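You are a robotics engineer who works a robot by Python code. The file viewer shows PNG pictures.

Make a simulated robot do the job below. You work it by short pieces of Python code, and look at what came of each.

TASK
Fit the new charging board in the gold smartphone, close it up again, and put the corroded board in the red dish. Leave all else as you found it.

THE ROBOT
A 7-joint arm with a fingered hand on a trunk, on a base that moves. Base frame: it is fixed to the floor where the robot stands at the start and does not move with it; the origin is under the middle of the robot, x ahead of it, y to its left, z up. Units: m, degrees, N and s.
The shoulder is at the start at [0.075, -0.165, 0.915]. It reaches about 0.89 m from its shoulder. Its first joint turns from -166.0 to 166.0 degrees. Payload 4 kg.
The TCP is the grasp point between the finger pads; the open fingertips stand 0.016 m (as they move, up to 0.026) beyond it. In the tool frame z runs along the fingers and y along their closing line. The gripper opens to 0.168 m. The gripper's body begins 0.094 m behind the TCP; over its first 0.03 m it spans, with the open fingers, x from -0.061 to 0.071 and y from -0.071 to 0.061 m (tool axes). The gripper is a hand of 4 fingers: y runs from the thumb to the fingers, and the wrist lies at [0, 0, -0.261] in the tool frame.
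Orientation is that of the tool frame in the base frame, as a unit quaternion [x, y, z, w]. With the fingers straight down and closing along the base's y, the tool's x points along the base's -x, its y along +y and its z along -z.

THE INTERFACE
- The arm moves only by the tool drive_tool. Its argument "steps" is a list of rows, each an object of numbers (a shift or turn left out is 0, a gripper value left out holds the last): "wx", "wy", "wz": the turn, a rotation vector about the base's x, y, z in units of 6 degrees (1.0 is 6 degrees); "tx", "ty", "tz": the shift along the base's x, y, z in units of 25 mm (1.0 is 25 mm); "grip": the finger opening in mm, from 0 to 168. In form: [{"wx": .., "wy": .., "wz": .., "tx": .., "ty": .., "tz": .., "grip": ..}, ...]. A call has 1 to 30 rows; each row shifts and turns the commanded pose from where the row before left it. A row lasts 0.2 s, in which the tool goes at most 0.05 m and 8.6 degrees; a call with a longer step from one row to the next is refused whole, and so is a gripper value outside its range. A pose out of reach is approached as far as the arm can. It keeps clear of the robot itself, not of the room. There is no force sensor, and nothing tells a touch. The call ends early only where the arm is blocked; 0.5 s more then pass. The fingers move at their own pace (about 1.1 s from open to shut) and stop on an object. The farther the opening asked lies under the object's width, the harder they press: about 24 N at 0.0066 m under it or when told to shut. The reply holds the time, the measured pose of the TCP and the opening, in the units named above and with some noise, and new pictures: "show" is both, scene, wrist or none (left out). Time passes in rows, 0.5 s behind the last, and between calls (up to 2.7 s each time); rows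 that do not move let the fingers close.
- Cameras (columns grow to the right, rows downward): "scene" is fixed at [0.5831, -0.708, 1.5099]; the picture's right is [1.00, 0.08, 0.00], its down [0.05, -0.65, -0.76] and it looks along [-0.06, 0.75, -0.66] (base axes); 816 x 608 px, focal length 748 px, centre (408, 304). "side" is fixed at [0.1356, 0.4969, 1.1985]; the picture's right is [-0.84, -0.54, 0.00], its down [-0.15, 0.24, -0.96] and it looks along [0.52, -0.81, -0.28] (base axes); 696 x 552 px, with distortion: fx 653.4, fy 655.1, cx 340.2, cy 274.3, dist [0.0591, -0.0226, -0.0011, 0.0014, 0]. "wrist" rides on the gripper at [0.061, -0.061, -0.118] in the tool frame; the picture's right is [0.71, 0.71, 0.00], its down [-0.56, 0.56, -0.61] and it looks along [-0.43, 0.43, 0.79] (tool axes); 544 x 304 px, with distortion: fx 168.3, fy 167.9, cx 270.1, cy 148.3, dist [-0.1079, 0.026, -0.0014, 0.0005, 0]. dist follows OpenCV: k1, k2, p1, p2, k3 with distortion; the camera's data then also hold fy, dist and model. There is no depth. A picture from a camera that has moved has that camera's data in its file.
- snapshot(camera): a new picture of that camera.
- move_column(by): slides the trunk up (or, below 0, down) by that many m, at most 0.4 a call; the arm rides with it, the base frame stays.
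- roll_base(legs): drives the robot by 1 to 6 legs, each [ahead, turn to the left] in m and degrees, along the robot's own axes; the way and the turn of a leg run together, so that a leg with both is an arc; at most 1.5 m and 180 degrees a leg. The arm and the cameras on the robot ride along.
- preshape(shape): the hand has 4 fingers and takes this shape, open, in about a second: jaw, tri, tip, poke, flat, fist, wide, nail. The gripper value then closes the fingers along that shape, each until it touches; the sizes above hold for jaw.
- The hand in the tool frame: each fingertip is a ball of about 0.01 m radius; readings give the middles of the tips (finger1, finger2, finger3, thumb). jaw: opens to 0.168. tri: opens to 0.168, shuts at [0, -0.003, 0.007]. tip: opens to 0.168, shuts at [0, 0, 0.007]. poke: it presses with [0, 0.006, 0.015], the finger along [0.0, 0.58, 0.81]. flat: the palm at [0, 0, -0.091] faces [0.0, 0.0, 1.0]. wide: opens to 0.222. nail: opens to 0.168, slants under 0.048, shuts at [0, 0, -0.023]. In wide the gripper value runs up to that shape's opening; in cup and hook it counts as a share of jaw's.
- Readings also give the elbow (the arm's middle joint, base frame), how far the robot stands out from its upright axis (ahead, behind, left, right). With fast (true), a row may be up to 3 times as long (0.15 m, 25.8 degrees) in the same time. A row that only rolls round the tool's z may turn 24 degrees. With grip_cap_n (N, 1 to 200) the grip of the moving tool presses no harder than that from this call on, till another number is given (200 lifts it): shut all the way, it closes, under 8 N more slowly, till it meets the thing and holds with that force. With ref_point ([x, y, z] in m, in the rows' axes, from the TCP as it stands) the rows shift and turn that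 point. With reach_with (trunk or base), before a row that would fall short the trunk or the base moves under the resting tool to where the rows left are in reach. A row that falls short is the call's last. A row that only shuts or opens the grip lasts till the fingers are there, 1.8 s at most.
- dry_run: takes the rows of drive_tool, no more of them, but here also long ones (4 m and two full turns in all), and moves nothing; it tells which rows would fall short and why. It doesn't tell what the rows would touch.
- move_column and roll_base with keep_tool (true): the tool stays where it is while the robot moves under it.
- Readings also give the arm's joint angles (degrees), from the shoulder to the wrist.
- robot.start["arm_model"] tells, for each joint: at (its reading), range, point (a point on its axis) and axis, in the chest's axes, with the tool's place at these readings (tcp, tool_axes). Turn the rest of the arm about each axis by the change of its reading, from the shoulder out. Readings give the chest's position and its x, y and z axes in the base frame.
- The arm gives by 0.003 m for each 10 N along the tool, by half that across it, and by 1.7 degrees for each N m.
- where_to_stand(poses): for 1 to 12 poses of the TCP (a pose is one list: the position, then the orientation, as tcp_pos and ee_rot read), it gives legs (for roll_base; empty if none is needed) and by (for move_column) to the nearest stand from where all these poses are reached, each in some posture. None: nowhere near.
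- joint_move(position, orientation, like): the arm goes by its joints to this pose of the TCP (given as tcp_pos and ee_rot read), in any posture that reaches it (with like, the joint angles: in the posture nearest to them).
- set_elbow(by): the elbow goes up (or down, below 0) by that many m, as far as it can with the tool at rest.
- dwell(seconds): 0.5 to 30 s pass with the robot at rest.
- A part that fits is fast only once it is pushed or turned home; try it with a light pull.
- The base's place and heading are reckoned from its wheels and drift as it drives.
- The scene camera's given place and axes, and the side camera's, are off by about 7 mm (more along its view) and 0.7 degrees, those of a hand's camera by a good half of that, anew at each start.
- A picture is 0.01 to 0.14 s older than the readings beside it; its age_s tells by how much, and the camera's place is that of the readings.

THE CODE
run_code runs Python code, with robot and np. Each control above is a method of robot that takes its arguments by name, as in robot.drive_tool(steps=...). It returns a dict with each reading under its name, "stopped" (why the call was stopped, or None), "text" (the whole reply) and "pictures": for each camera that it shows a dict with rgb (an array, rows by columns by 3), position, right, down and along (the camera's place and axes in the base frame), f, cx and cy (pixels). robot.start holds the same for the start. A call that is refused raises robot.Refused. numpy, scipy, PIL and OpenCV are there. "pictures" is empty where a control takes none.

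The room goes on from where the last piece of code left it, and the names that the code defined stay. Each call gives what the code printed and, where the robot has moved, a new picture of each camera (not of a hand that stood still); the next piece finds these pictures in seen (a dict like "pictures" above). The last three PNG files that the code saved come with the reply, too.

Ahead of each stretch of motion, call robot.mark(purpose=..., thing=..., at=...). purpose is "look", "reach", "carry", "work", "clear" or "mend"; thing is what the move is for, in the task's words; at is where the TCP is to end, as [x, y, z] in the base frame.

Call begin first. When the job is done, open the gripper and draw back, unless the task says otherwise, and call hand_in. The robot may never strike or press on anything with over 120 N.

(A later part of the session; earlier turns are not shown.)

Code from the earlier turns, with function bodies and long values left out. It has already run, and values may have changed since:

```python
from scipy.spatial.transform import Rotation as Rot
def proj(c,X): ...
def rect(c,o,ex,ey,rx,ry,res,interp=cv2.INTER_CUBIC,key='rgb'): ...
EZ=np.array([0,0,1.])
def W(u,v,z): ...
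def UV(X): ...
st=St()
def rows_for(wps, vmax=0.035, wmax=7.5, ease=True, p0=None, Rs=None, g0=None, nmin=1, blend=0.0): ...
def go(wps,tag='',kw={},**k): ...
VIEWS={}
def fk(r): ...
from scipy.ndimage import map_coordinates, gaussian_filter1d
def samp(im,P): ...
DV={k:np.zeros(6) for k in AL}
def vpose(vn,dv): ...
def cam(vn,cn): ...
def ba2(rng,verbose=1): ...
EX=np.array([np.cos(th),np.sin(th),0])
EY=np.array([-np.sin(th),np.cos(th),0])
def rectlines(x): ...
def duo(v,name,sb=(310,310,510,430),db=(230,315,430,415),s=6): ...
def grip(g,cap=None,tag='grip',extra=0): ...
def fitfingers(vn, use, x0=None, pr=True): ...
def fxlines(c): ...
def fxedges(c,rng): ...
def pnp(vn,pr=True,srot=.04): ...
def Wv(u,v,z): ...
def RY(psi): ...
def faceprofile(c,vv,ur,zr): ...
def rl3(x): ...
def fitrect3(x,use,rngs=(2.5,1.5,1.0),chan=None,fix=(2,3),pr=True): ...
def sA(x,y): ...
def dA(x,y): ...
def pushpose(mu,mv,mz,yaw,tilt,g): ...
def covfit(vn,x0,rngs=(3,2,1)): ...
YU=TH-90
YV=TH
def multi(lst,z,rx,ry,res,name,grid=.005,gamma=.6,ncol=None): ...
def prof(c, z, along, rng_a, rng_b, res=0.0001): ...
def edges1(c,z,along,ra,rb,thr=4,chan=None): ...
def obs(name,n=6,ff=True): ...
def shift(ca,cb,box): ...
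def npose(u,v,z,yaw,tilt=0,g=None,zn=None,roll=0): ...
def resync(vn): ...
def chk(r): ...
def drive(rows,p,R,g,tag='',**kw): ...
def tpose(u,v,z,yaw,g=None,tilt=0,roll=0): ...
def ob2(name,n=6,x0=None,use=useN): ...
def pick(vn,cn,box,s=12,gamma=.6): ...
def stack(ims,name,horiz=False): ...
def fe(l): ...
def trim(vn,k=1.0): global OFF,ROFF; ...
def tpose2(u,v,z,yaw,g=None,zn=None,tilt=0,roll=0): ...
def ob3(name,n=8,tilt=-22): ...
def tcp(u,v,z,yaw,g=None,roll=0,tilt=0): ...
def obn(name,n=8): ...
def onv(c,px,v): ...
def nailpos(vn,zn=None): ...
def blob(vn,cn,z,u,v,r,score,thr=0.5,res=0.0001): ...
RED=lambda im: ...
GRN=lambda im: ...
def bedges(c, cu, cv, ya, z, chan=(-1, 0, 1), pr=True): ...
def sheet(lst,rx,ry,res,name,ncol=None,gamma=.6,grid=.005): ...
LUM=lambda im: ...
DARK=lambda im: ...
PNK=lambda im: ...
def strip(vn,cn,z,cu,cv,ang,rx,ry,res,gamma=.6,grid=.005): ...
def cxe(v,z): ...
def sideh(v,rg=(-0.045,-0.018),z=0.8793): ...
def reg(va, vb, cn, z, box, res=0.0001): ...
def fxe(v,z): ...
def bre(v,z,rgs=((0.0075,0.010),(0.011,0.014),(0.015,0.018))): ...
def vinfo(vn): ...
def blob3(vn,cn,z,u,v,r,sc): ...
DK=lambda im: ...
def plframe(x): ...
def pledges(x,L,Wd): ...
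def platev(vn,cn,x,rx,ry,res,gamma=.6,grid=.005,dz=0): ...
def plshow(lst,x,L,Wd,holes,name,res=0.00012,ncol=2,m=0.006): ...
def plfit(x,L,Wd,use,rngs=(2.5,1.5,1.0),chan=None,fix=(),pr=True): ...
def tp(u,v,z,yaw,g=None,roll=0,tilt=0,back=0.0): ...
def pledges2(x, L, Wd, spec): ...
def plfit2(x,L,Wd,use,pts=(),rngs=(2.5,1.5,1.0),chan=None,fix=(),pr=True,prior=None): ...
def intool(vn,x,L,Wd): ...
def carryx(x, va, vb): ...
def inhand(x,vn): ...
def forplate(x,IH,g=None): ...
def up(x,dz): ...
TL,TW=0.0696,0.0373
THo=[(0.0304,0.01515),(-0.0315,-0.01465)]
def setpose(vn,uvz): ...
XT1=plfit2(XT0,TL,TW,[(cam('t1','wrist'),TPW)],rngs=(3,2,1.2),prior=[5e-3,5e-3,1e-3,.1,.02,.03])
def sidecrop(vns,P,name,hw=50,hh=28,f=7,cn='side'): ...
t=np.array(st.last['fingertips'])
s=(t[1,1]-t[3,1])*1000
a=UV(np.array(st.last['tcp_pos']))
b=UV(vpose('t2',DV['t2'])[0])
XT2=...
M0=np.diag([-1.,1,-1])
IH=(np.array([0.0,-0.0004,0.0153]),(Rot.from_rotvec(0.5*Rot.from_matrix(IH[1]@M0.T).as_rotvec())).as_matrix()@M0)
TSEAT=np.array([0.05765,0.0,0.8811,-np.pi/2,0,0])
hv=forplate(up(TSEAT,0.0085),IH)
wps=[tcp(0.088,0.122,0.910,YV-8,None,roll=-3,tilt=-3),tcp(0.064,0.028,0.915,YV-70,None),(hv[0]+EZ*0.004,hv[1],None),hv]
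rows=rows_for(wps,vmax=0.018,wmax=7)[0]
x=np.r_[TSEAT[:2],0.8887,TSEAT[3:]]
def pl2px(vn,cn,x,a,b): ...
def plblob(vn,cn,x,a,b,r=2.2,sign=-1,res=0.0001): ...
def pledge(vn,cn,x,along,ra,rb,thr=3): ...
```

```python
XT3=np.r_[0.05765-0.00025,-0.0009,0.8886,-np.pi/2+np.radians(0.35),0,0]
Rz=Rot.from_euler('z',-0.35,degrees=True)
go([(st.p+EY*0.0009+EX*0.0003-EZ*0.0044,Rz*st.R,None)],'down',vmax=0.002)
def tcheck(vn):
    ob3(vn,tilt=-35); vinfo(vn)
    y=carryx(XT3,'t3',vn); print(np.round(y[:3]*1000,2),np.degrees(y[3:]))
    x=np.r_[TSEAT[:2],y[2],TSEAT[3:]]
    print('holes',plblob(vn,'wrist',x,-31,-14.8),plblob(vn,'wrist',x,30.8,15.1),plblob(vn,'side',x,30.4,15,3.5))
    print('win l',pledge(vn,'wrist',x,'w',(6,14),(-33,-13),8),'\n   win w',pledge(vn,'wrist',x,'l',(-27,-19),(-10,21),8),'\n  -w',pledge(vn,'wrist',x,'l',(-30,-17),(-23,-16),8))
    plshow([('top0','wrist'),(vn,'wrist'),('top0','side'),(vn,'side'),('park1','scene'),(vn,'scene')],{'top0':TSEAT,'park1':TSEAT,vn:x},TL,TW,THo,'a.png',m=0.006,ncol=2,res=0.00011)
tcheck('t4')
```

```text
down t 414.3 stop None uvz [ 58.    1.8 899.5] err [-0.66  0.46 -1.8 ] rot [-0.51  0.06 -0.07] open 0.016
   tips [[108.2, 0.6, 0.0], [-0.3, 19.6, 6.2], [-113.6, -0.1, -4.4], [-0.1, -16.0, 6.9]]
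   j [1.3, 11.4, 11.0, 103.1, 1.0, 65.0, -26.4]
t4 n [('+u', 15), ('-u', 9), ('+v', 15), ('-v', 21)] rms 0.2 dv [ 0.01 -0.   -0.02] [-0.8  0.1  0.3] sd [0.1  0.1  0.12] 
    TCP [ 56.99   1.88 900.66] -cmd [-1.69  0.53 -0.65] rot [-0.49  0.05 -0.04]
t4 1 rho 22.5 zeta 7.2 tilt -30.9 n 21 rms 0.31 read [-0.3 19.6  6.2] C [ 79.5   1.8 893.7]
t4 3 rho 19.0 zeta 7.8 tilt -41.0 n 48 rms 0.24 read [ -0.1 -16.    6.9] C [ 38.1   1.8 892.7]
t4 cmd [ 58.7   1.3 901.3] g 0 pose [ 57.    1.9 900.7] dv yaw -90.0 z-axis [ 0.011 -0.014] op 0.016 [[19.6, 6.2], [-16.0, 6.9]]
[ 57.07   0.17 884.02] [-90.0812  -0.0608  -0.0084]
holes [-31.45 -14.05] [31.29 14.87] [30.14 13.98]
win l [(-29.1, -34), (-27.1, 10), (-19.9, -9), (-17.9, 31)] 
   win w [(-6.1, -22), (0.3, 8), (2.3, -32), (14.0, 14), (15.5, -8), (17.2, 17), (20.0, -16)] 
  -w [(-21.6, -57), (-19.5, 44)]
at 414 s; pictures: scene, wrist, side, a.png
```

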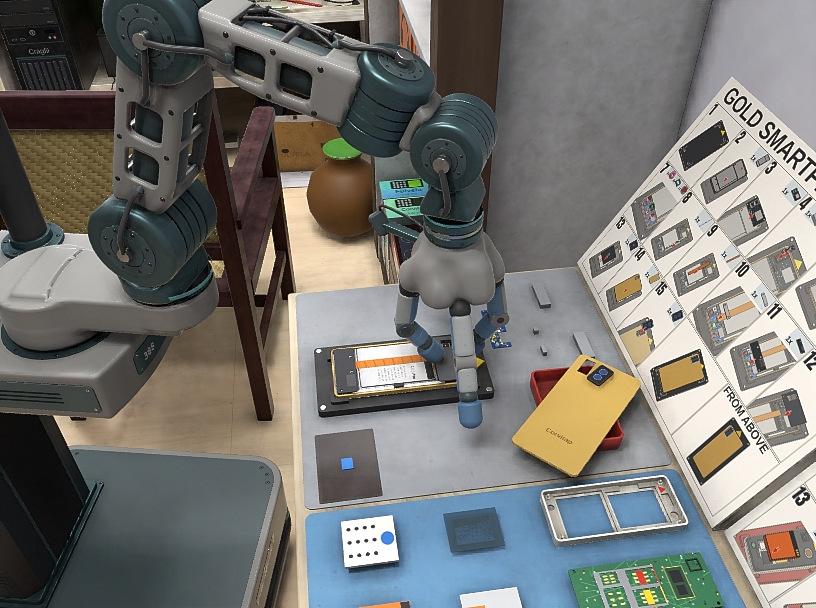

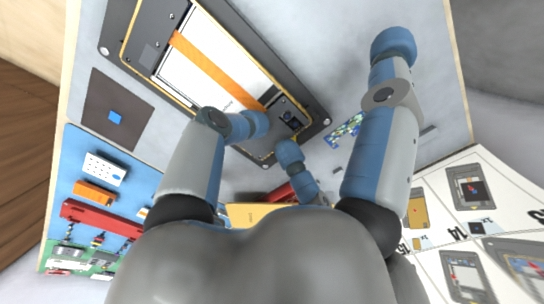

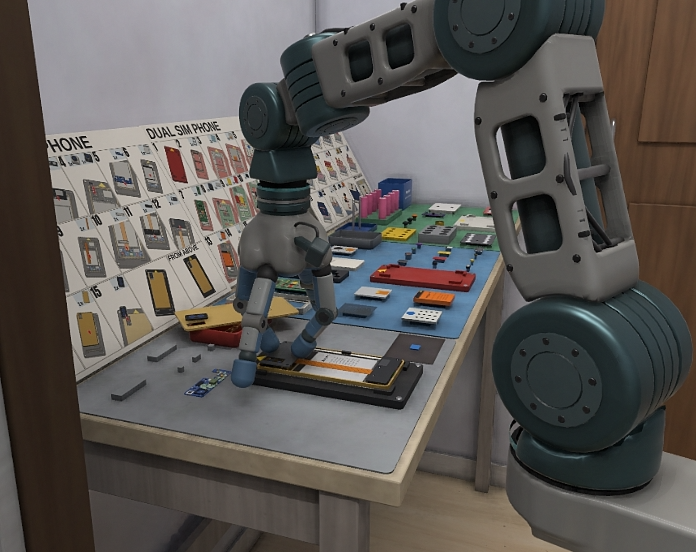

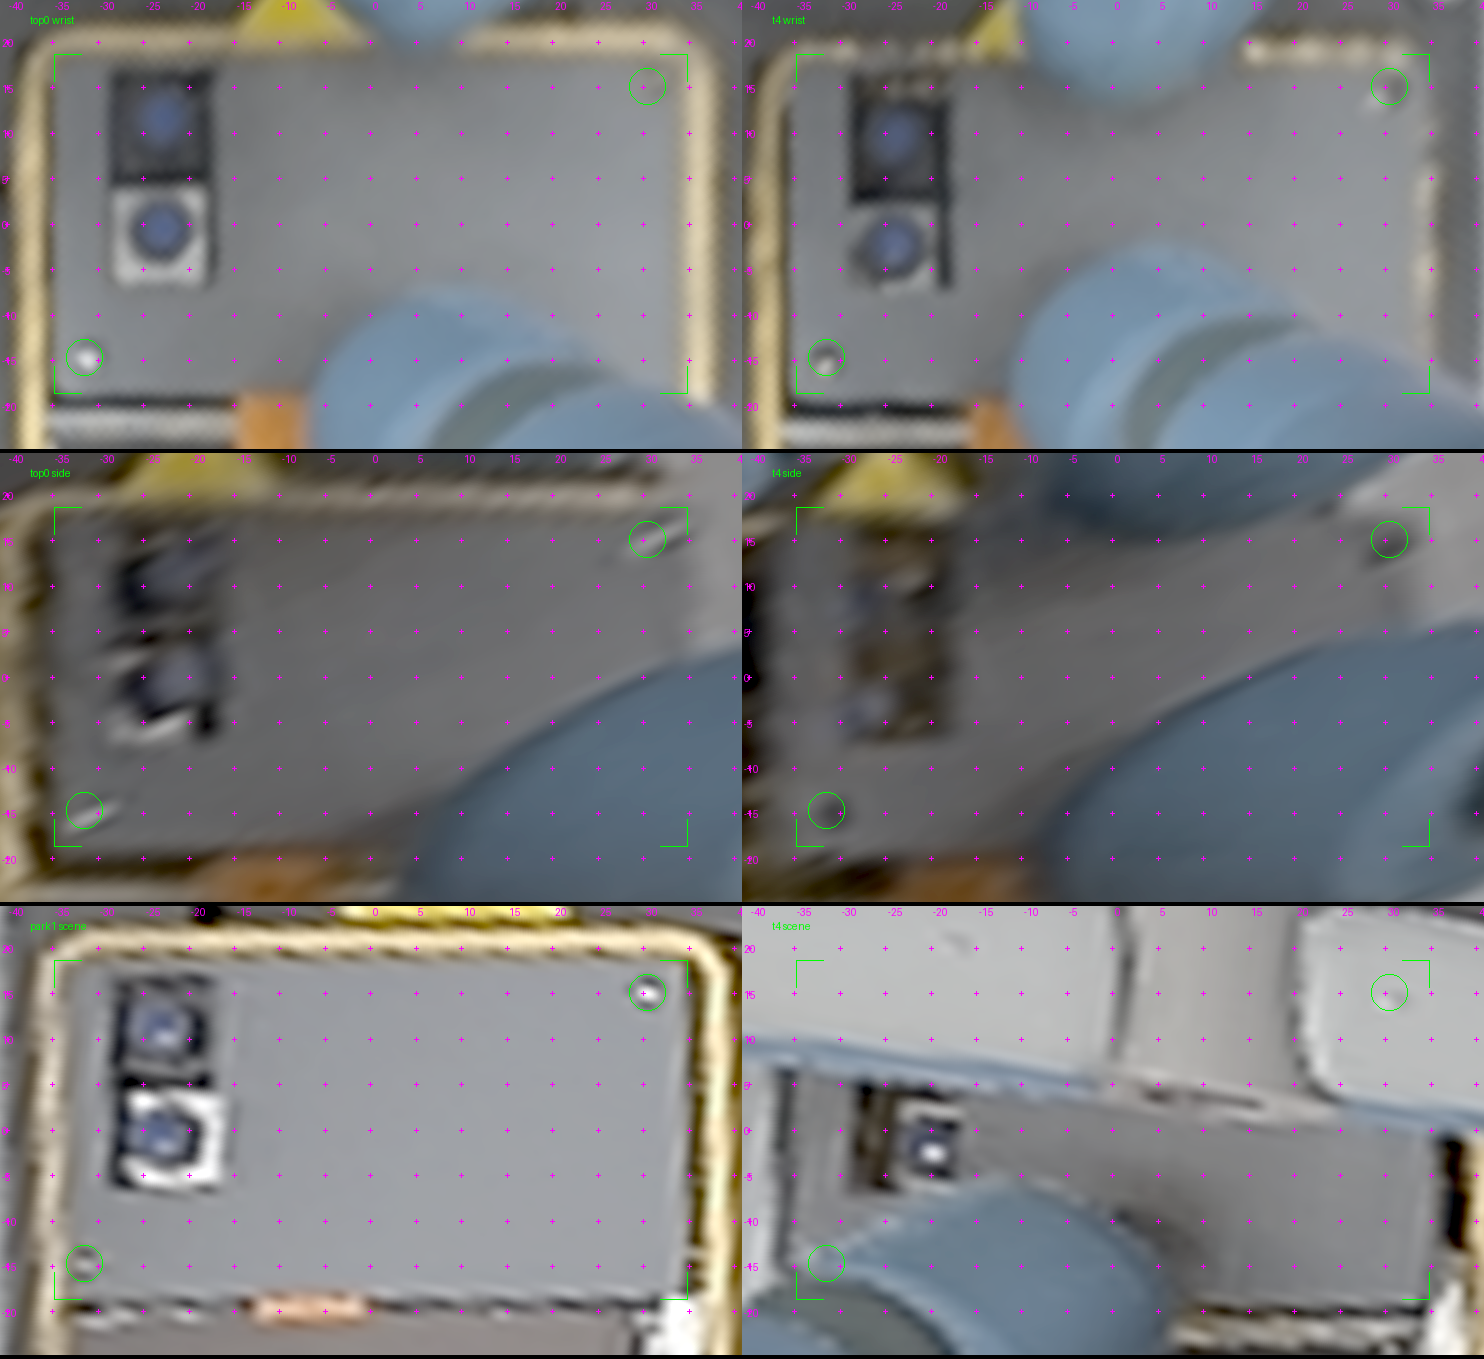

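```python
go([(st.p-EY*0.0001+EX*0.0007-EZ*0.0013,None,None)],'down',vmax=0.001)
tcheck('t5')
```

```text
down t 415.2 stop None uvz [ 57.3   2.6 899. ] err [-2.11  1.35 -1.  ] rot [-0.51  0.06 -0.07] open 0.016
   tips [[108.2, 0.6, 0.0], [-0.3, 19.6, 6.2], [-113.6, -0.1, -4.4], [-0.1, -16.0, 6.9]]
   j [1.3, 11.4, 11.1, 103.1, 1.0, 64.7, -26.3]
t5 n [('+u', 15), ('-u', 9), ('+v', 14), ('-v', 20)] rms 0.18 dv [ 0.01  0.   -0.01] [-1.4 -1.7 -0.7] sd [0.1  0.1  0.12] 
    TCP [ 57.15   1.91 899.34] -cmd [-2.23  0.66 -0.67] rot [-0.47  0.05 -0.06]
t5 1 rho 22.7 zeta 7.4 tilt -24.4 n 23 rms 0.33 read [-0.3 19.6  6.2] C [ 79.9   1.8 892.2]
t5 3 rho 19.2 zeta 7.7 tilt -40.3 n 44 rms 0.31 read [ -0.1 -16.    6.9] C [ 38.    1.8 891.4]
t5 cmd [ 59.4   1.2 900. ] g 0 pose [ 57.1   1.9 899.3] dv yaw -90.0 z-axis [ 0.011 -0.013] op 0.016 [[19.6, 6.2], [-16.0, 6.9]]
[ 57.22   0.2  882.7 ] [-90.099   -0.0824  -0.0045]
holes [-31.52 -13.57] [30.21 15.53] [31.69 14.67]
win l [(-29.2, -28), (-25.8, 10), (-19.6, -11), (-17.8, 31)] 
   win w [(-7.3, 16), (-5.6, -24), (0.9, 13), (2.9, -39), (4.7, 8), (13.1, -9), (17.3, 15), (18.2, 15), (20.5, -24)] 
  -w [(-21.2, -59), (-19.3, 45)]
at 415 s; pictures: scene, wrist, side, a.png
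```

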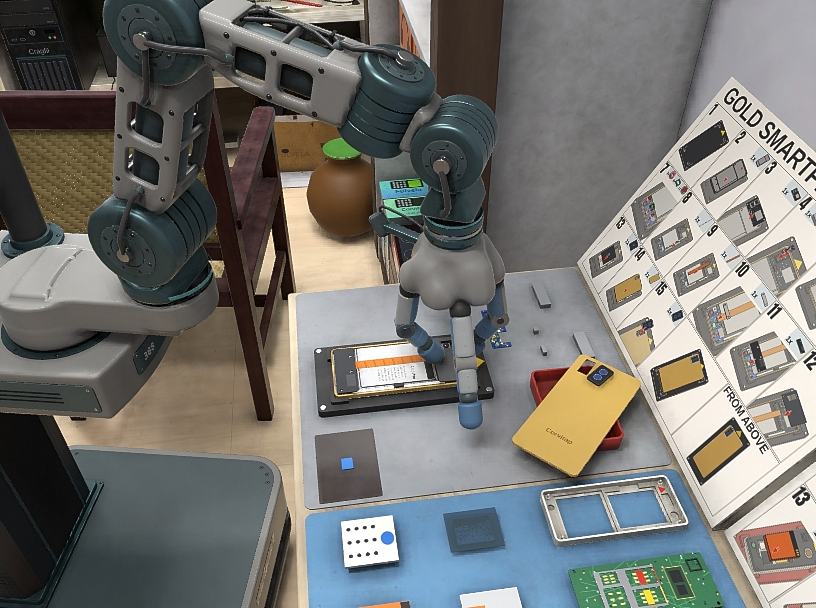

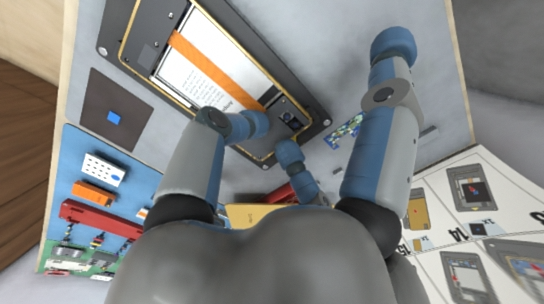

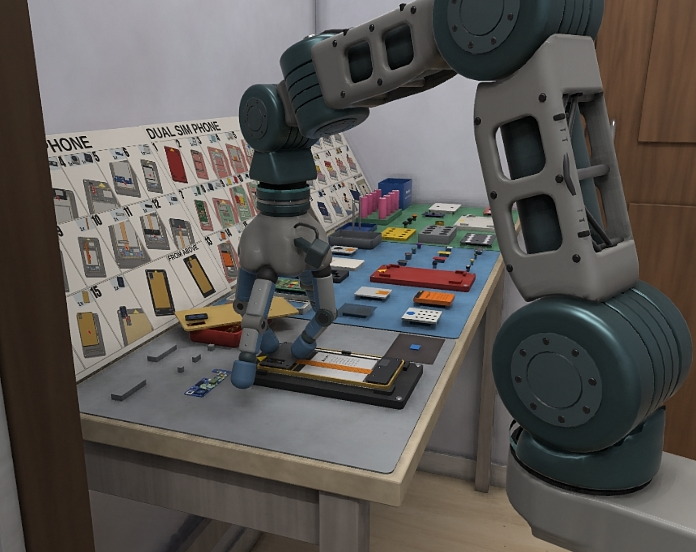

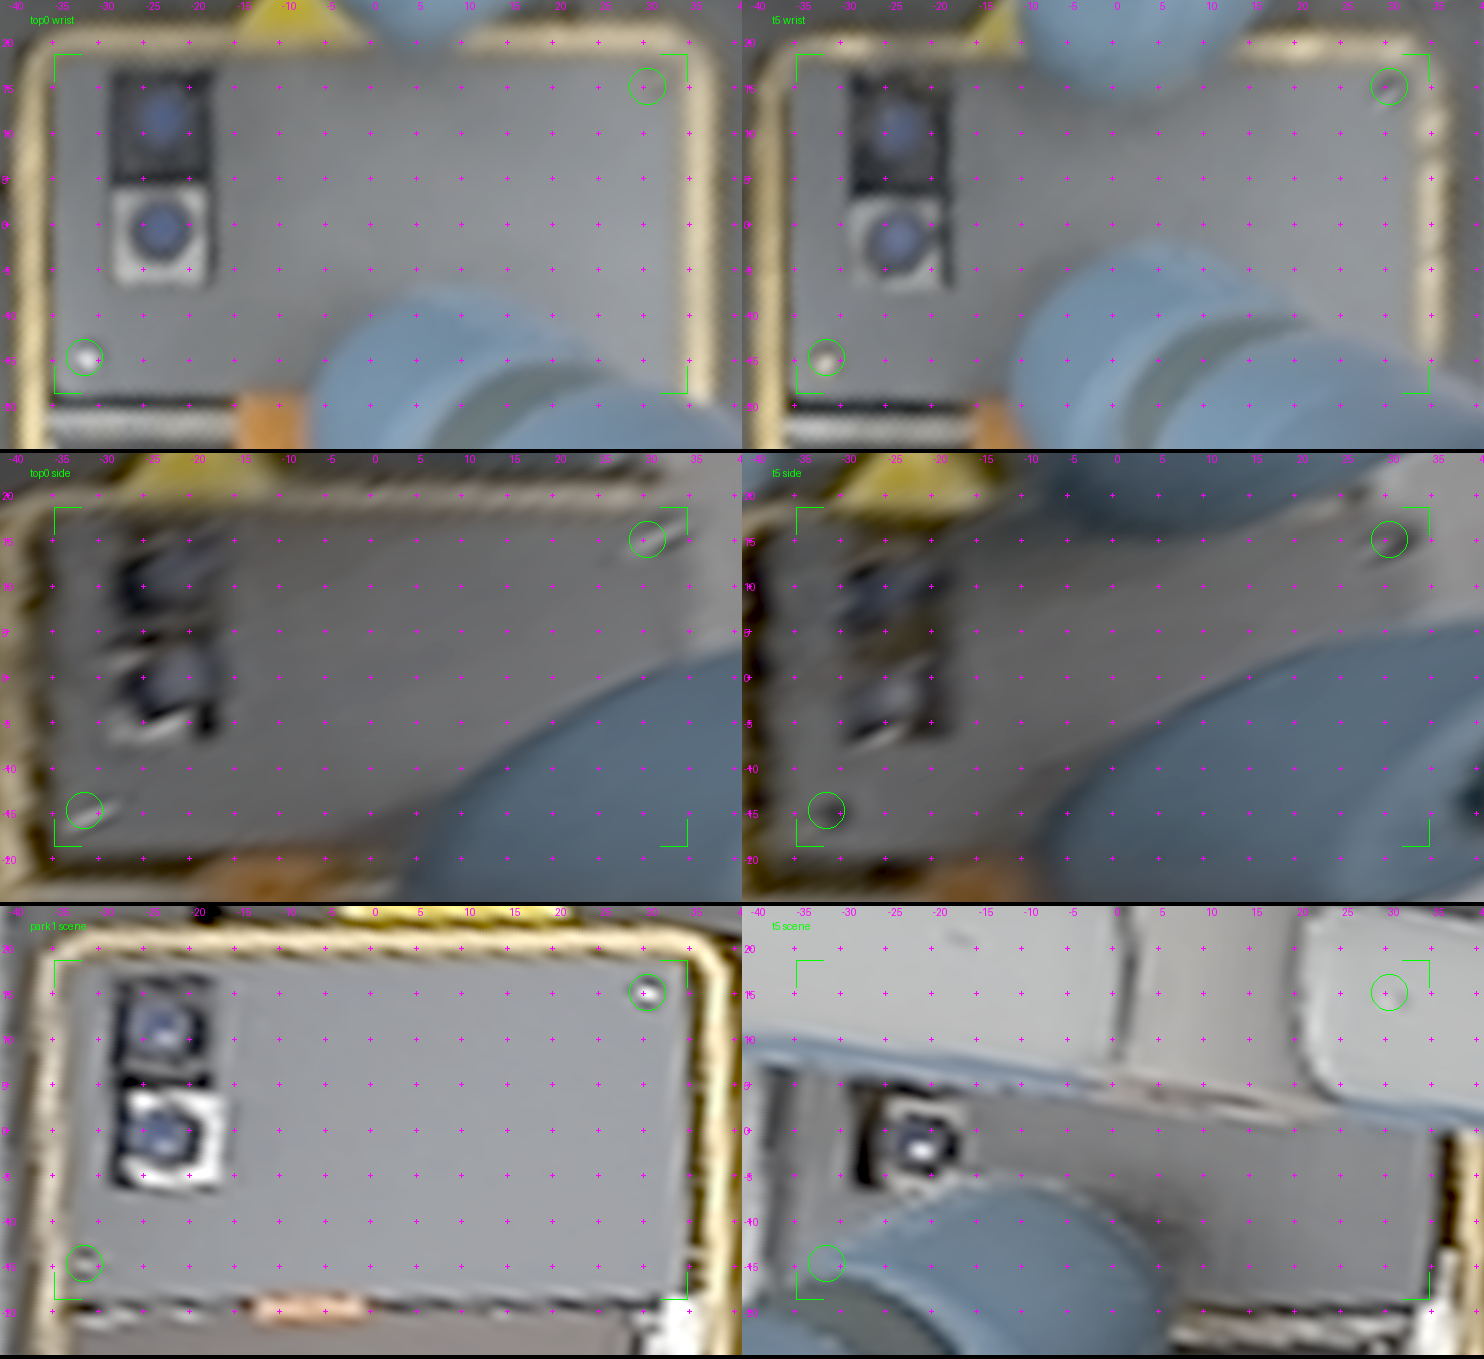

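```python
go([(st.p-EY*0.0001+EX*0.0002-EZ*0.0019,None,None)],'seat',vmax=0.001)
tcheck('t6')
```

```text
seat t 416.1 stop None uvz [ 58.3   2.3 898.8] err [-1.26  1.11  0.7 ] rot [-0.51  0.06 -0.07] open 0.016
   tips [[108.2, 0.6, 0.0], [-0.3, 19.6, 6.2], [-113.6, -0.1, -4.4], [-0.1, -16.0, 6.9]]
   j [1.3, 11.3, 11.4, 103.1, 1.0, 64.6, -26.3]
t6 n [('+u', 15), ('-u', 9), ('+v', 13), ('-v', 20)] rms 0.19 dv [ 0.01 -0.   -0.02] [-0.2 -0.5 -0.9] sd [0.1  0.11 0.12] 
    TCP [ 57.65   1.67 898.37] -cmd [-1.92  0.52  0.27] rot [-0.53  0.02 -0.07]
t6 1 rho 22.9 zeta 7.3 tilt -27.2 n 23 rms 0.36 read [-0.3 19.6  6.2] C [ 80.6   1.6 891.4]
t6 3 rho 19.1 zeta 7.8 tilt -38.5 n 45 rms 0.23 read [ -0.1 -16.    6.9] C [ 38.7   1.6 890.3]
t6 cmd [ 59.6   1.1 898.1] g 0 pose [ 57.7   1.7 898.4] dv yaw -90.0 z-axis [ 0.012 -0.015] op 0.016 [[19.6, 6.2], [-16.0, 6.9]]
[ 57.74  -0.05 881.74] [-90.1082  -0.0124   0.0124]
holes [-30.89 -13.62] [31.4  15.72] [30.43 16.65]
win l [(-28.9, -27), (-25.9, 8), (-19.3, -14), (-17.6, 32)] 
   win w [(-6.8, 15), (-5.2, -24), (1.3, 13), (3.3, -40), (5.1, 11), (15.0, -10), (17.6, 20), (20.6, -18)] 
  -w [(-22.8, 14), (-20.9, -63), (-18.9, 45)]
at 416 s; pictures: scene, wrist, side, a.png
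```

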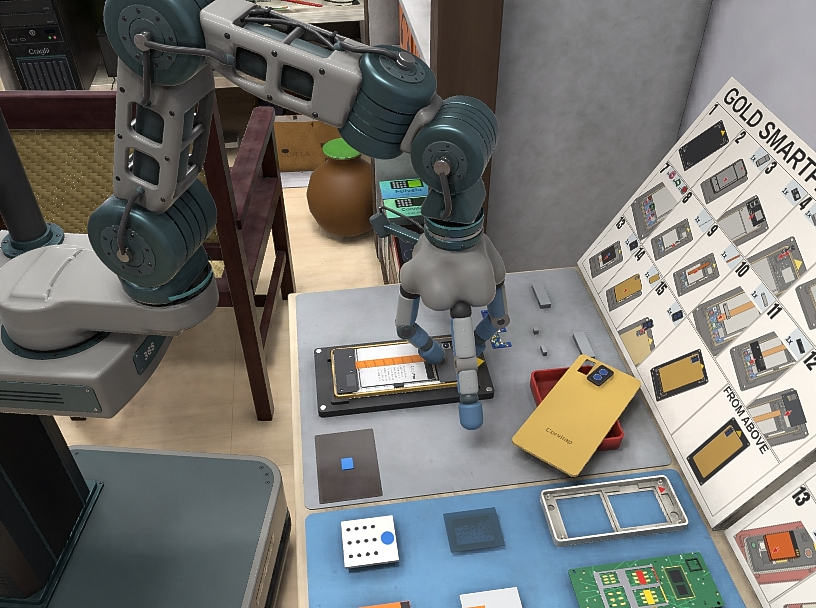

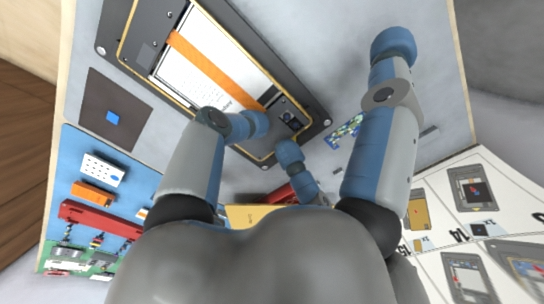

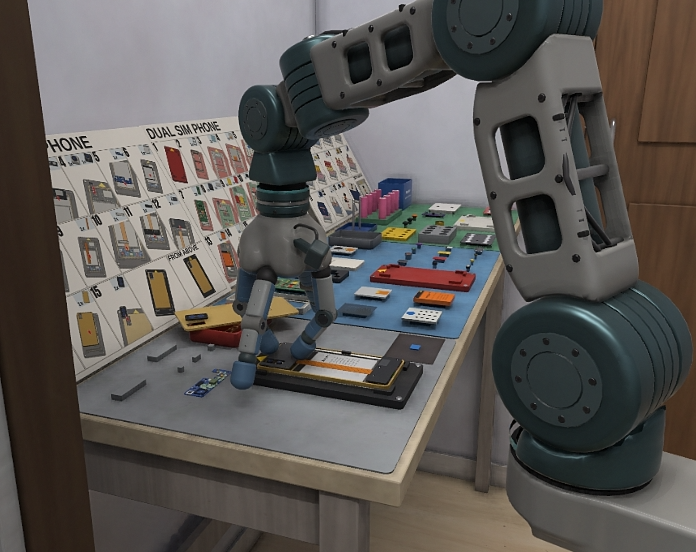

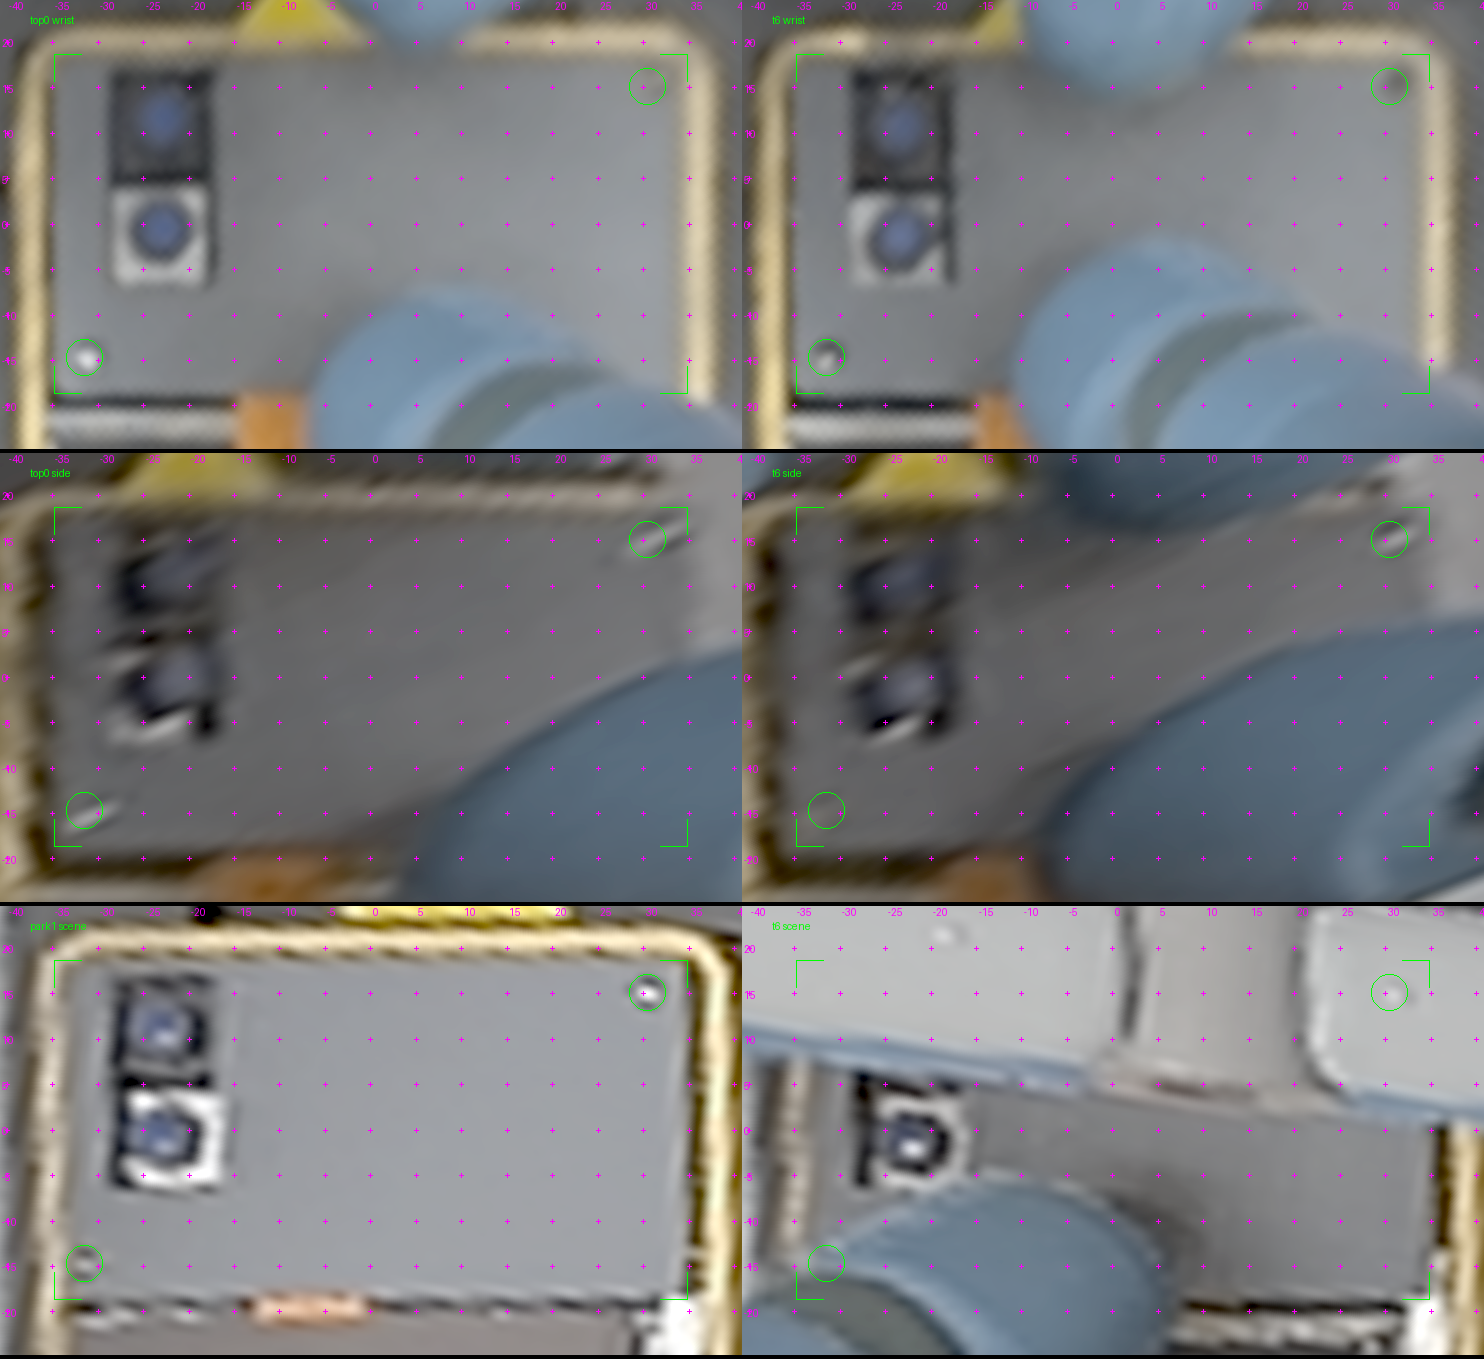

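```python
d=EZ*0.0004-EX*0.0008
rows=[dict(tx=float(d[0]/.025),ty=float(d[1]/.025),tz=float(d[2]/.025)),dict(grip=20.0,tx=0.0),dict(grip=25.0,tx=0.0),dict(tx=0.0)]
drive(rows,st.p+d,st.R,25,'open')
ob3('t7',tilt=-35); vinfo('t7')
plshow([('top0','wrist'),('t7','wrist'),('top0','side'),('t7','side'),('park1','scene'),('t7','scene')],TSEAT,TL,TW,THo,'a.png',m=0.006,ncol=2,res=0.00011)
```

```text
open t 417.2 stop None uvz [ 56.5   2.6 895.9] err [-2.24  1.41 -2.6 ] rot [-0.51  0.06 -0.07] open 0.0268
   tips [[122.6, -0.3, -12.3], [-0.7, 22.4, 6.6], [-123.0, 0.1, -12.2], [-0.1, -21.9, 6.8]]
   j [1.3, 11.4, 11.2, 103.3, 1.0, 64.5, -26.3]
t7 n [('+u', 16), ('-u', 9), ('+v', 13), ('-v', 19)] rms 0.19 dv [ 0.01  0.   -0.02] [-1.5 -1.2 -0.7] sd [0.1  0.11 0.12] 
    TCP [ 57.09   2.03 897.81] -cmd [-1.69  0.88 -0.7 ] rot [-0.52  0.08  0.01]
t7 1 rho 26.4 zeta 6.5 tilt -20.9 n 25 rms 0.28 read [-0.7 22.4  6.6] C [ 83.6   2.  891.6]
t7 3 rho 25.3 zeta 7.3 tilt -40.2 n 59 rms 0.25 read [ -0.1 -21.9   6.8] C [ 31.9   1.9 890.3]
t7 cmd [ 58.8   1.1 898.5] g 25 pose [ 57.1   2.  897.8] dv yaw -89.9 z-axis [ 0.011 -0.014] op 0.0268 [[22.4, 6.6], [-21.9, 6.8]]
at 417 s; pictures: scene, wrist, side, a.png
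```

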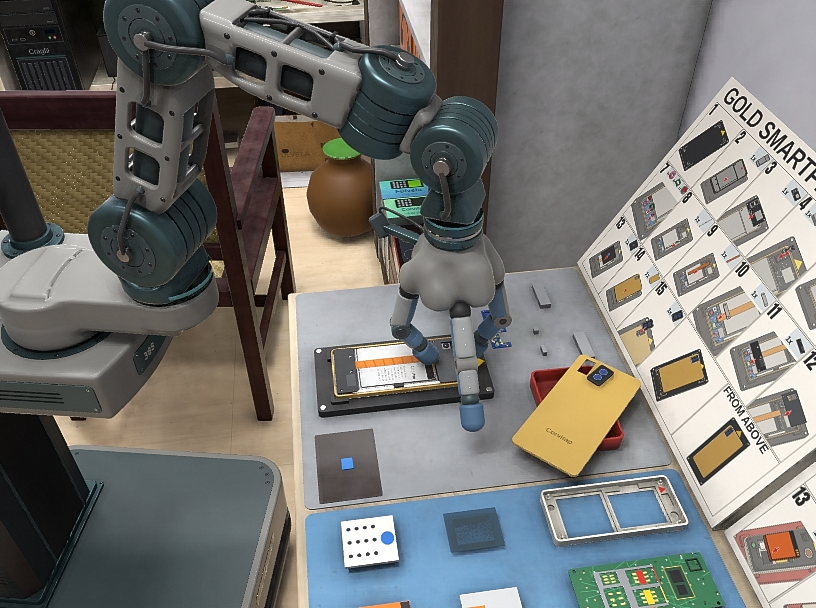

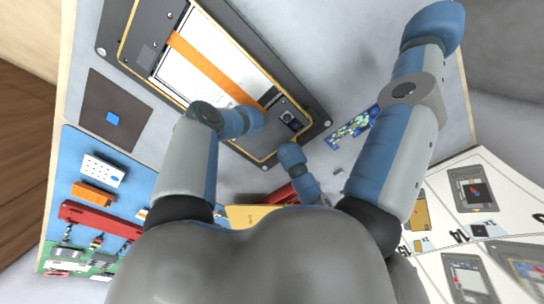

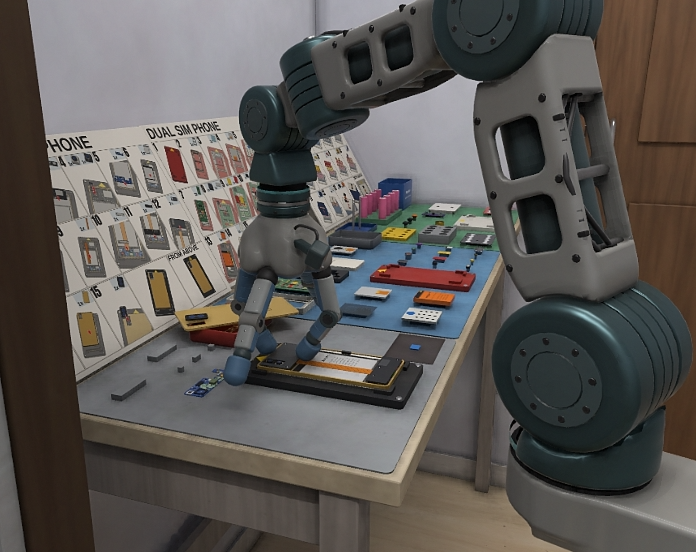

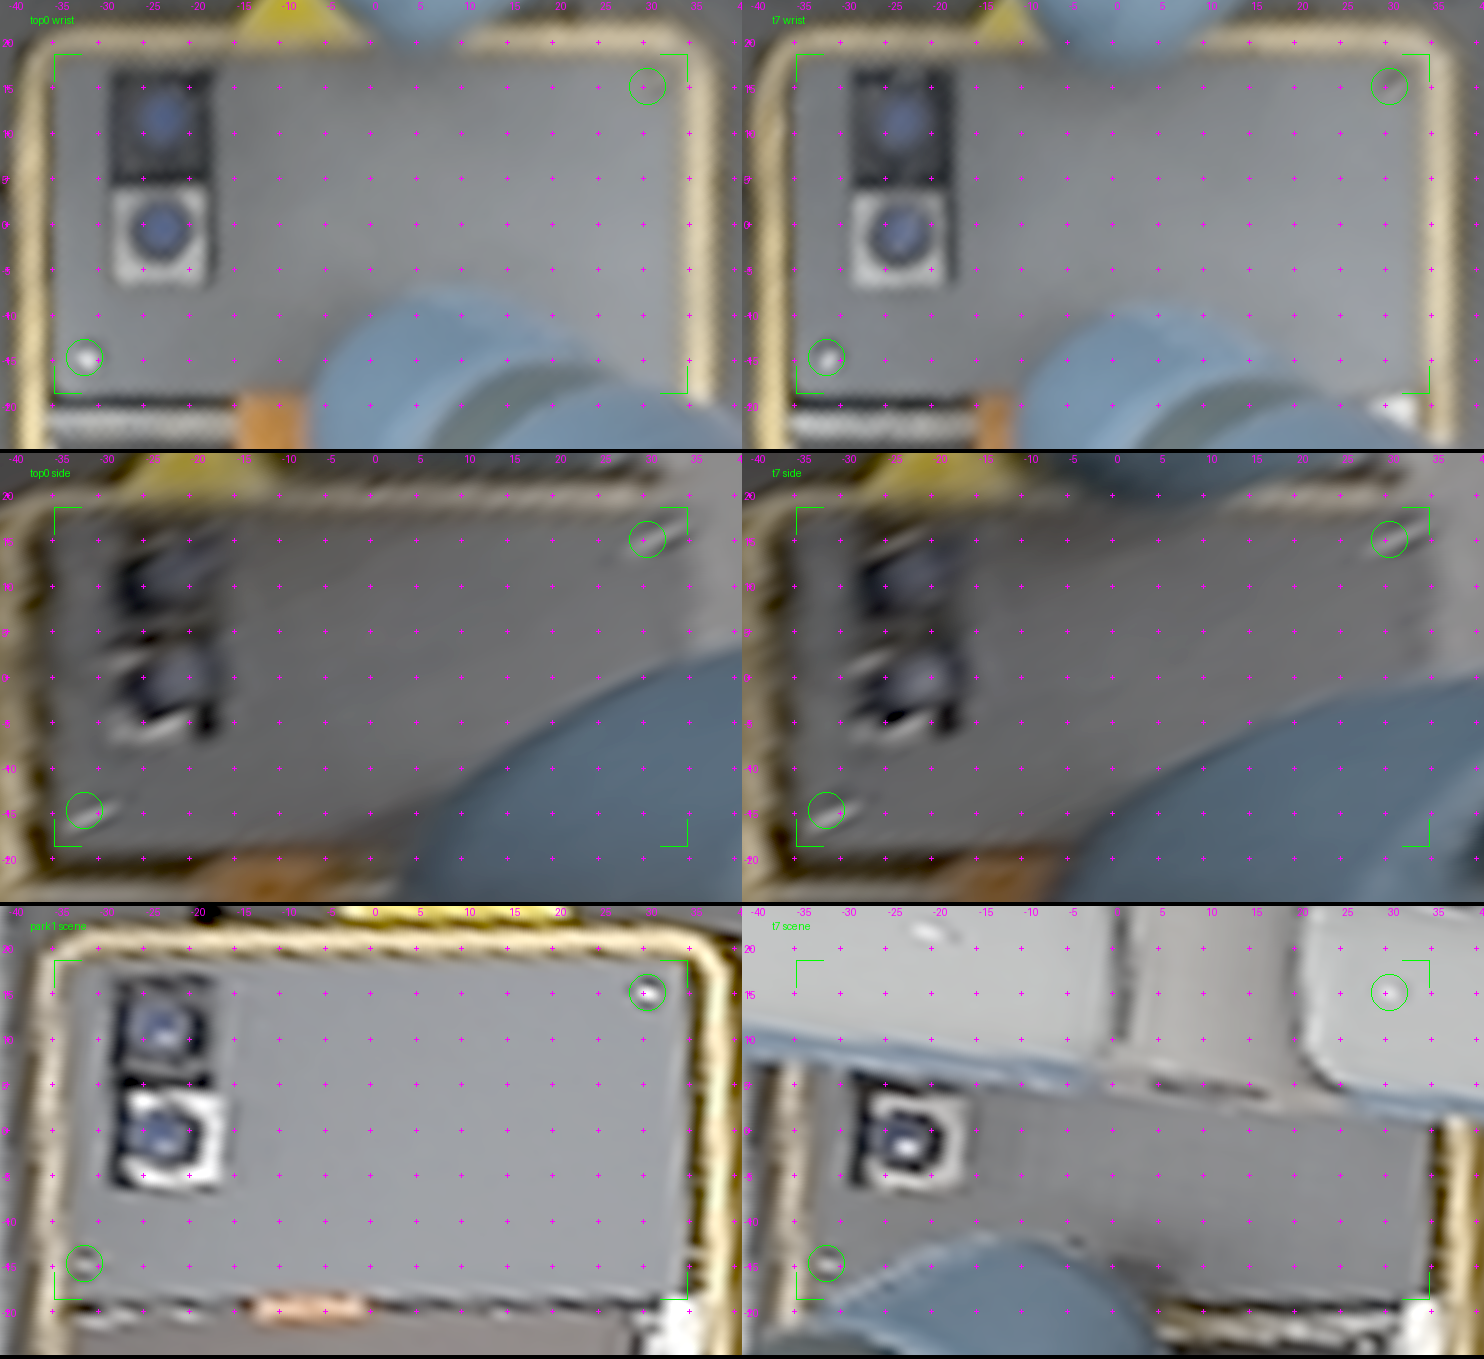

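```python
PP=(0.0579,0.0005)
OFF=EX*0.001+EY*-0.0003+EZ*0.0008
robot.mark(purpose='work',thing='top plate',at=[float(a) for a in W(*PP,0.899)])
go([tcp(*PP,0.9032,YU,25)],'up',vmax=0.006)
drive([dict(grip=0.0)],st.p,st.R,0,'close',grip_cap_n=2)
go([tcp(*PP,0.8910,YU)],'press',vmax=0.003)
ob3('t8',tilt=-40); vinfo('t8')
plshow([('top0','wrist'),('t8','wrist'),('top0','side'),('t8','side')],TSEAT,TL,TW,THo,'a.png',m=0.006,ncol=2,res=0.00011)
for vn in ['park1','nail0','nail1','nail2']+['tab%d'%i for i in range(9)]+['coil%d'%i for i in range(1,10)]: 
    vinfo(vn); print('      ',VIEWS[vn]['r'].get('shape'),np.round(np.array(VIEWS[vn]['r']['fingertips'])[[0,2]]*1000,1).tolist(), 'nail',nailpos(vn) if vn in DV else '')
```

```text
up t 418.0 stop None uvz [ 57.3  -0.3 903.9] err [-1.57 -0.49 -0.1 ] rot [-0.38 -0.24 -0.01] open 0.027
   tips [[124.2, 0.0, -12.8], [-0.7, 22.4, 6.6], [-124.1, -0.4, -13.0], [0.2, -23.0, 6.2]]
   j [1.6, 11.4, 11.6, 101.6, 0.2, 66.4, -26.0]
close t 419.5 stop None uvz [ 57.   -0.1 903.4] err [-1.94 -0.31 -0.6 ] rot [-0.38 -0.24 -0.01] open 0.0
   tips [[123.1, -0.6, -12.8], [0.3, 8.5, 8.3], [-124.9, -0.8, -12.5], [0.4, -8.4, 7.0]]
   j [1.6, 11.4, 11.6, 101.7, 0.2, 66.4, -26.0]
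press t 421.4 stop None uvz [ 59.8   1.1 899.6] err [0.9 0.9 7.8] rot [-0.34 -0.56 -0.02] open 0.0
   tips [[118.4, -0.8, -7.0], [-0.1, 7.4, 6.9], [-116.5, -0.2, -6.2], [0.4, -8.4, 7.0]]
   j [1.6, 11.4, 11.9, 102.2, 0.1, 65.3, -25.9]
t8 n [('+u', 15), ('-u', 8), ('+v', 14), ('-v', 19)] rms 0.18 dv [ 0.01  0.01 -0.01] [-1.8 -1.   0.2] sd [0.1  0.11 0.12] 
    TCP [ 57.74   0.86 899.75] -cmd [-1.16  0.66  7.95] rot [-0.49 -0.59  0.01]
t8 1 rho 10.2 zeta 7.9 tilt -38.4 n 20 rms 0.17 read [-0.1  7.4  6.9] C [ 68.    0.8 891.9]
t8 3 rho 10.6 zeta 7.8 tilt -41.4 n 31 rms 0.34 read [ 0.4 -8.4  7. ] C [ 47.2   0.8 891.8]
t8 cmd [ 58.9   0.2 891.8] g 0 pose [ 57.7   0.9 899.7] dv yaw -90.0 z-axis [ 0.011 -0.007] op 0.0 [[7.4, 6.9], [-8.4, 7.0]]
park1 cmd [190.4 -88.4 893.1] g 126 pose [190.7 -89.4 893.3] dv yaw -0.2 z-axis [0.002 0.002] op 0.1275 [[73.1, 7.1], [-71.7, 6.9]]
       jaw [[71.8, 0.1, 7.6], [-71.6, 0.2, 6.5]] nail [190.63 -89.39 905.49]
nail0 cmd [-49.9   0.8 945.3] g 168 pose [-50.2  -0.2 945.1] dv yaw -89.9 z-axis [0.001 0.004] op 0.1674 [[92.8, 6.2], [-93.4, 7.0]]
       nail [[119.9, 0.5, -9.2], [-121.1, -0.5, -10.3]] nail [-50.25  -0.23 957.25]
nail1 cmd [-63.9   0.8 925.3] g 34 pose [-64.3  -0.2 924.9] dv yaw -90.0 z-axis [0.001 0.002] op 0.0637 [[42.1, 0.2], [-39.5, -7.4]]
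       nail [[123.9, -0.8, -12.2], [-123.2, -0.4, -12.2]] nail [-64.33  -0.19 937.1 ]
nail2 cmd [-63.9   0.8 925.3] g 34 pose [-64.3  -0.1 925. ] dv yaw -90.0 z-axis [0.001 0.003] op 0.0344 [[25.7, -24.8], [-25.5, -23.8]]
       nail [[123.9, -0.8, -12.2], [-123.2, -0.4, -12.2]] nail [-64.32  -0.16 937.18]
tab0 cmd [ -5.9   3.7 877.3] g 25 pose [ -7.2   3.2 877.1] dv yaw -89.9 z-axis [-0.002  0.003] op 0.0247 [[22.0, -23.5], [-22.3, -22.6]]
       nail [[123.5, -0.3, -12.9], [-124.5, 0.3, -13.3]] nail [ -7.12   3.12 889.34]
tab1 cmd [ -5.    3.4 873.8] g 25 pose [ -5.7   3.4 873.6] dv yaw -89.9 z-axis [-0.004  0.006] op 0.0247 [[22.0, -23.5], [-22.3, -22.6]]
       nail [[123.5, -0.3, -12.9], [-124.5, 0.3, -13.3]] nail [ -5.63   3.32 885.77]
tab2 cmd [ -5.    3.4 871.8] g 25 pose [ -5.8   3.2 871.5] dv yaw -89.9 z-axis [-0.002  0.005] op 0.0247 [[22.0, -23.5], [-22.3, -22.6]]
       nail [[123.5, -0.3, -12.9], [-124.5, 0.3, -13.3]] nail [ -5.77   3.16 883.73]
tab3 cmd [ -5.    3.4 869.8] g 25 pose [ -5.9   3.2 869.7] dv yaw -90.0 z-axis [-0.002  0.006] op 0.0247 [[22.0, -23.5], [-22.3, -22.6]]
       nail [[123.5, -0.3, -12.9], [-124.5, 0.3, -13.3]] nail [ -5.9    3.18 881.88]
tab4 cmd [ -5.    3.4 867.8] g 25 pose [ -6.    3.2 867.7] dv yaw -90.0 z-axis [-0.003  0.005] op 0.0247 [[22.0, -23.5], [-22.3, -22.6]]
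       nail [[123.5, -0.3, -12.9], [-124.5, 0.3, -13.3]] nail [ -5.97   3.15 879.92]
tab5 cmd [ -5.    3.4 865.8] g 25 pose [ -6.2   2.8 867. ] dv yaw -90.0 z-axis [-0.003  0.004] op 0.0247 [[22.0, -23.5], [-22.3, -22.6]]
       nail [[123.5, -0.3, -12.9], [-124.5, 0.3, -13.3]] nail [ -6.16   2.73 879.24]
tab6 cmd [ -5.    3.4 866.4] g 0 pose [ -6.5   2.7 866.9] dv yaw -90.0 z-axis [-0.002  0.004] op 0.0049 [[13.1, -22.8], [-10.5, -22.1]]
       nail [[123.5, -0.3, -12.9], [-124.5, 0.3, -13.3]] nail [ -6.45   2.69 879.06]
tab7 cmd [ -5.    3.4 874.4] g 0 pose [ -5.8   3.3 874.3] dv yaw -89.9 z-axis [-0.002  0.003] op 0.0059 [[13.0, -24.1], [-11.4, -24.0]]
       nail [[110.9, 0.4, -2.9], [-111.8, 0.2, -3.1]] nail [ -5.8    3.26 886.5 ]
tab8 cmd [ -5.    3.4 900.4] g 0 pose [ -5.8   2.  900.5] dv yaw -89.9 z-axis [-0.002  0.004] op 0.0059 [[13.0, -24.1], [-11.4, -24.0]]
       nail [[103.3, 0.1, 2.6], [-106.3, -0.2, 1.0]] nail [ -5.8    1.95 912.74]
coil1 cmd [ -74.7 -117.1  880.3] g 0 pose [ -75.  -118.1  880.4] dv yaw -0.2 z-axis [-0.003  0.008] op 0.0057 [[13.0, -24.1], [-11.4, -22.9]]
       nail [[97.7, 0.1, 5.3], [-97.8, 0.2, 4.5]] nail [ -74.95 -118.2   892.58]
coil2 cmd [ -74.7 -117.1  871.3] g 0 pose [ -74.7 -117.8  872.4] dv yaw 0.4 z-axis [0.003 0.008] op 0.0056 [[13.0, -24.1], [-11.4, -22.9]]
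       nail [[97.7, 0.1, 5.3], [-98.5, -0.1, 3.3]] nail [ -74.79 -117.94  884.64]
coil3 cmd [ -72.  -117.2  858.1] g 3.3 pose [ -74.4 -117.5  868.9] dv yaw -0.2 z-axis [0.093 0.005] op 0.0056 [[13.0, -24.1], [-11.4, -22.9]]
       nail [[97.7, 0.1, 5.3], [-98.5, -0.1, 3.3]] nail [ -75.53 -117.55  881.04]
coil4 cmd [ -74.  -116.7  868.9] g 3.3 pose [ -74.5 -117.4  868.9] dv yaw -0.2 z-axis [0.093 0.005] op 0.0056 [[13.0, -24.1], [-11.4, -22.9]]
       nail [[97.7, 0.1, 5.3], [-98.5, -0.1, 3.3]] nail [ -75.59 -117.51  881.05]
coil5 cmd [ -74.6 -117.2  947.8] g 3.3 pose [ -54.1 -121.1  953.5] dv yaw -0.3 z-axis [-0.012 -0.003] op 0.0053 [[13.0, -24.1], [-10.2, -23.3]]
       nail [[97.7, 0.1, 5.3], [-99.0, -1.3, 4.6]] nail [ -53.93 -121.08  965.72]
coil6 cmd [ -71.6 -118.   863.3] g 3.3 pose [ -70.3 -116.9  862.7] dv yaw -0.2 z-axis [ 0.273 -0.001] op 0.0039 [[11.7, -24.3], [-10.4, -23.8]]
       nail [[102.7, 0.3, 2.0], [-103.2, 0.2, 1.4]] nail [ -73.66 -116.9   874.42]
coil7 cmd [ -71.6 -118.   852.3] g 3.3 pose [ -71.4 -117.   853.7] dv yaw 0.0 z-axis [ 0.269 -0.002] op 0.0049 [[12.5, -24.5], [-10.4, -23.8]]
       nail [[117.5, -0.3, -8.1], [-117.2, 0.0, -7.1]] nail [ -74.63 -117.01  865.41]
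coil8 cmd [ -71.6 -118.   852.3] g 22 pose [ -71.  -117.2  851.7] dv yaw -0.0 z-axis [ 0.272 -0.002] op 0.0222 [[21.7, -23.3], [-21.4, -22.9]]
       nail [[124.0, -0.2, -13.1], [-124.2, 0.5, -11.3]] nail [ -74.29 -117.17  863.48]
coil9 cmd [-70.5 -80.8 933.3] g 22 pose [-70.4 -79.6 933.4] dv yaw -30.1 z-axis [0.006 0.004] op 0.022 [[21.7, -23.3], [-21.4, -22.9]]
       nail [[124.0, -0.2, -13.1], [-124.2, 0.5, -11.3]] nail [-70.46 -79.64 945.58]
at 421 s; pictures: scene, wrist, side, a.png
```

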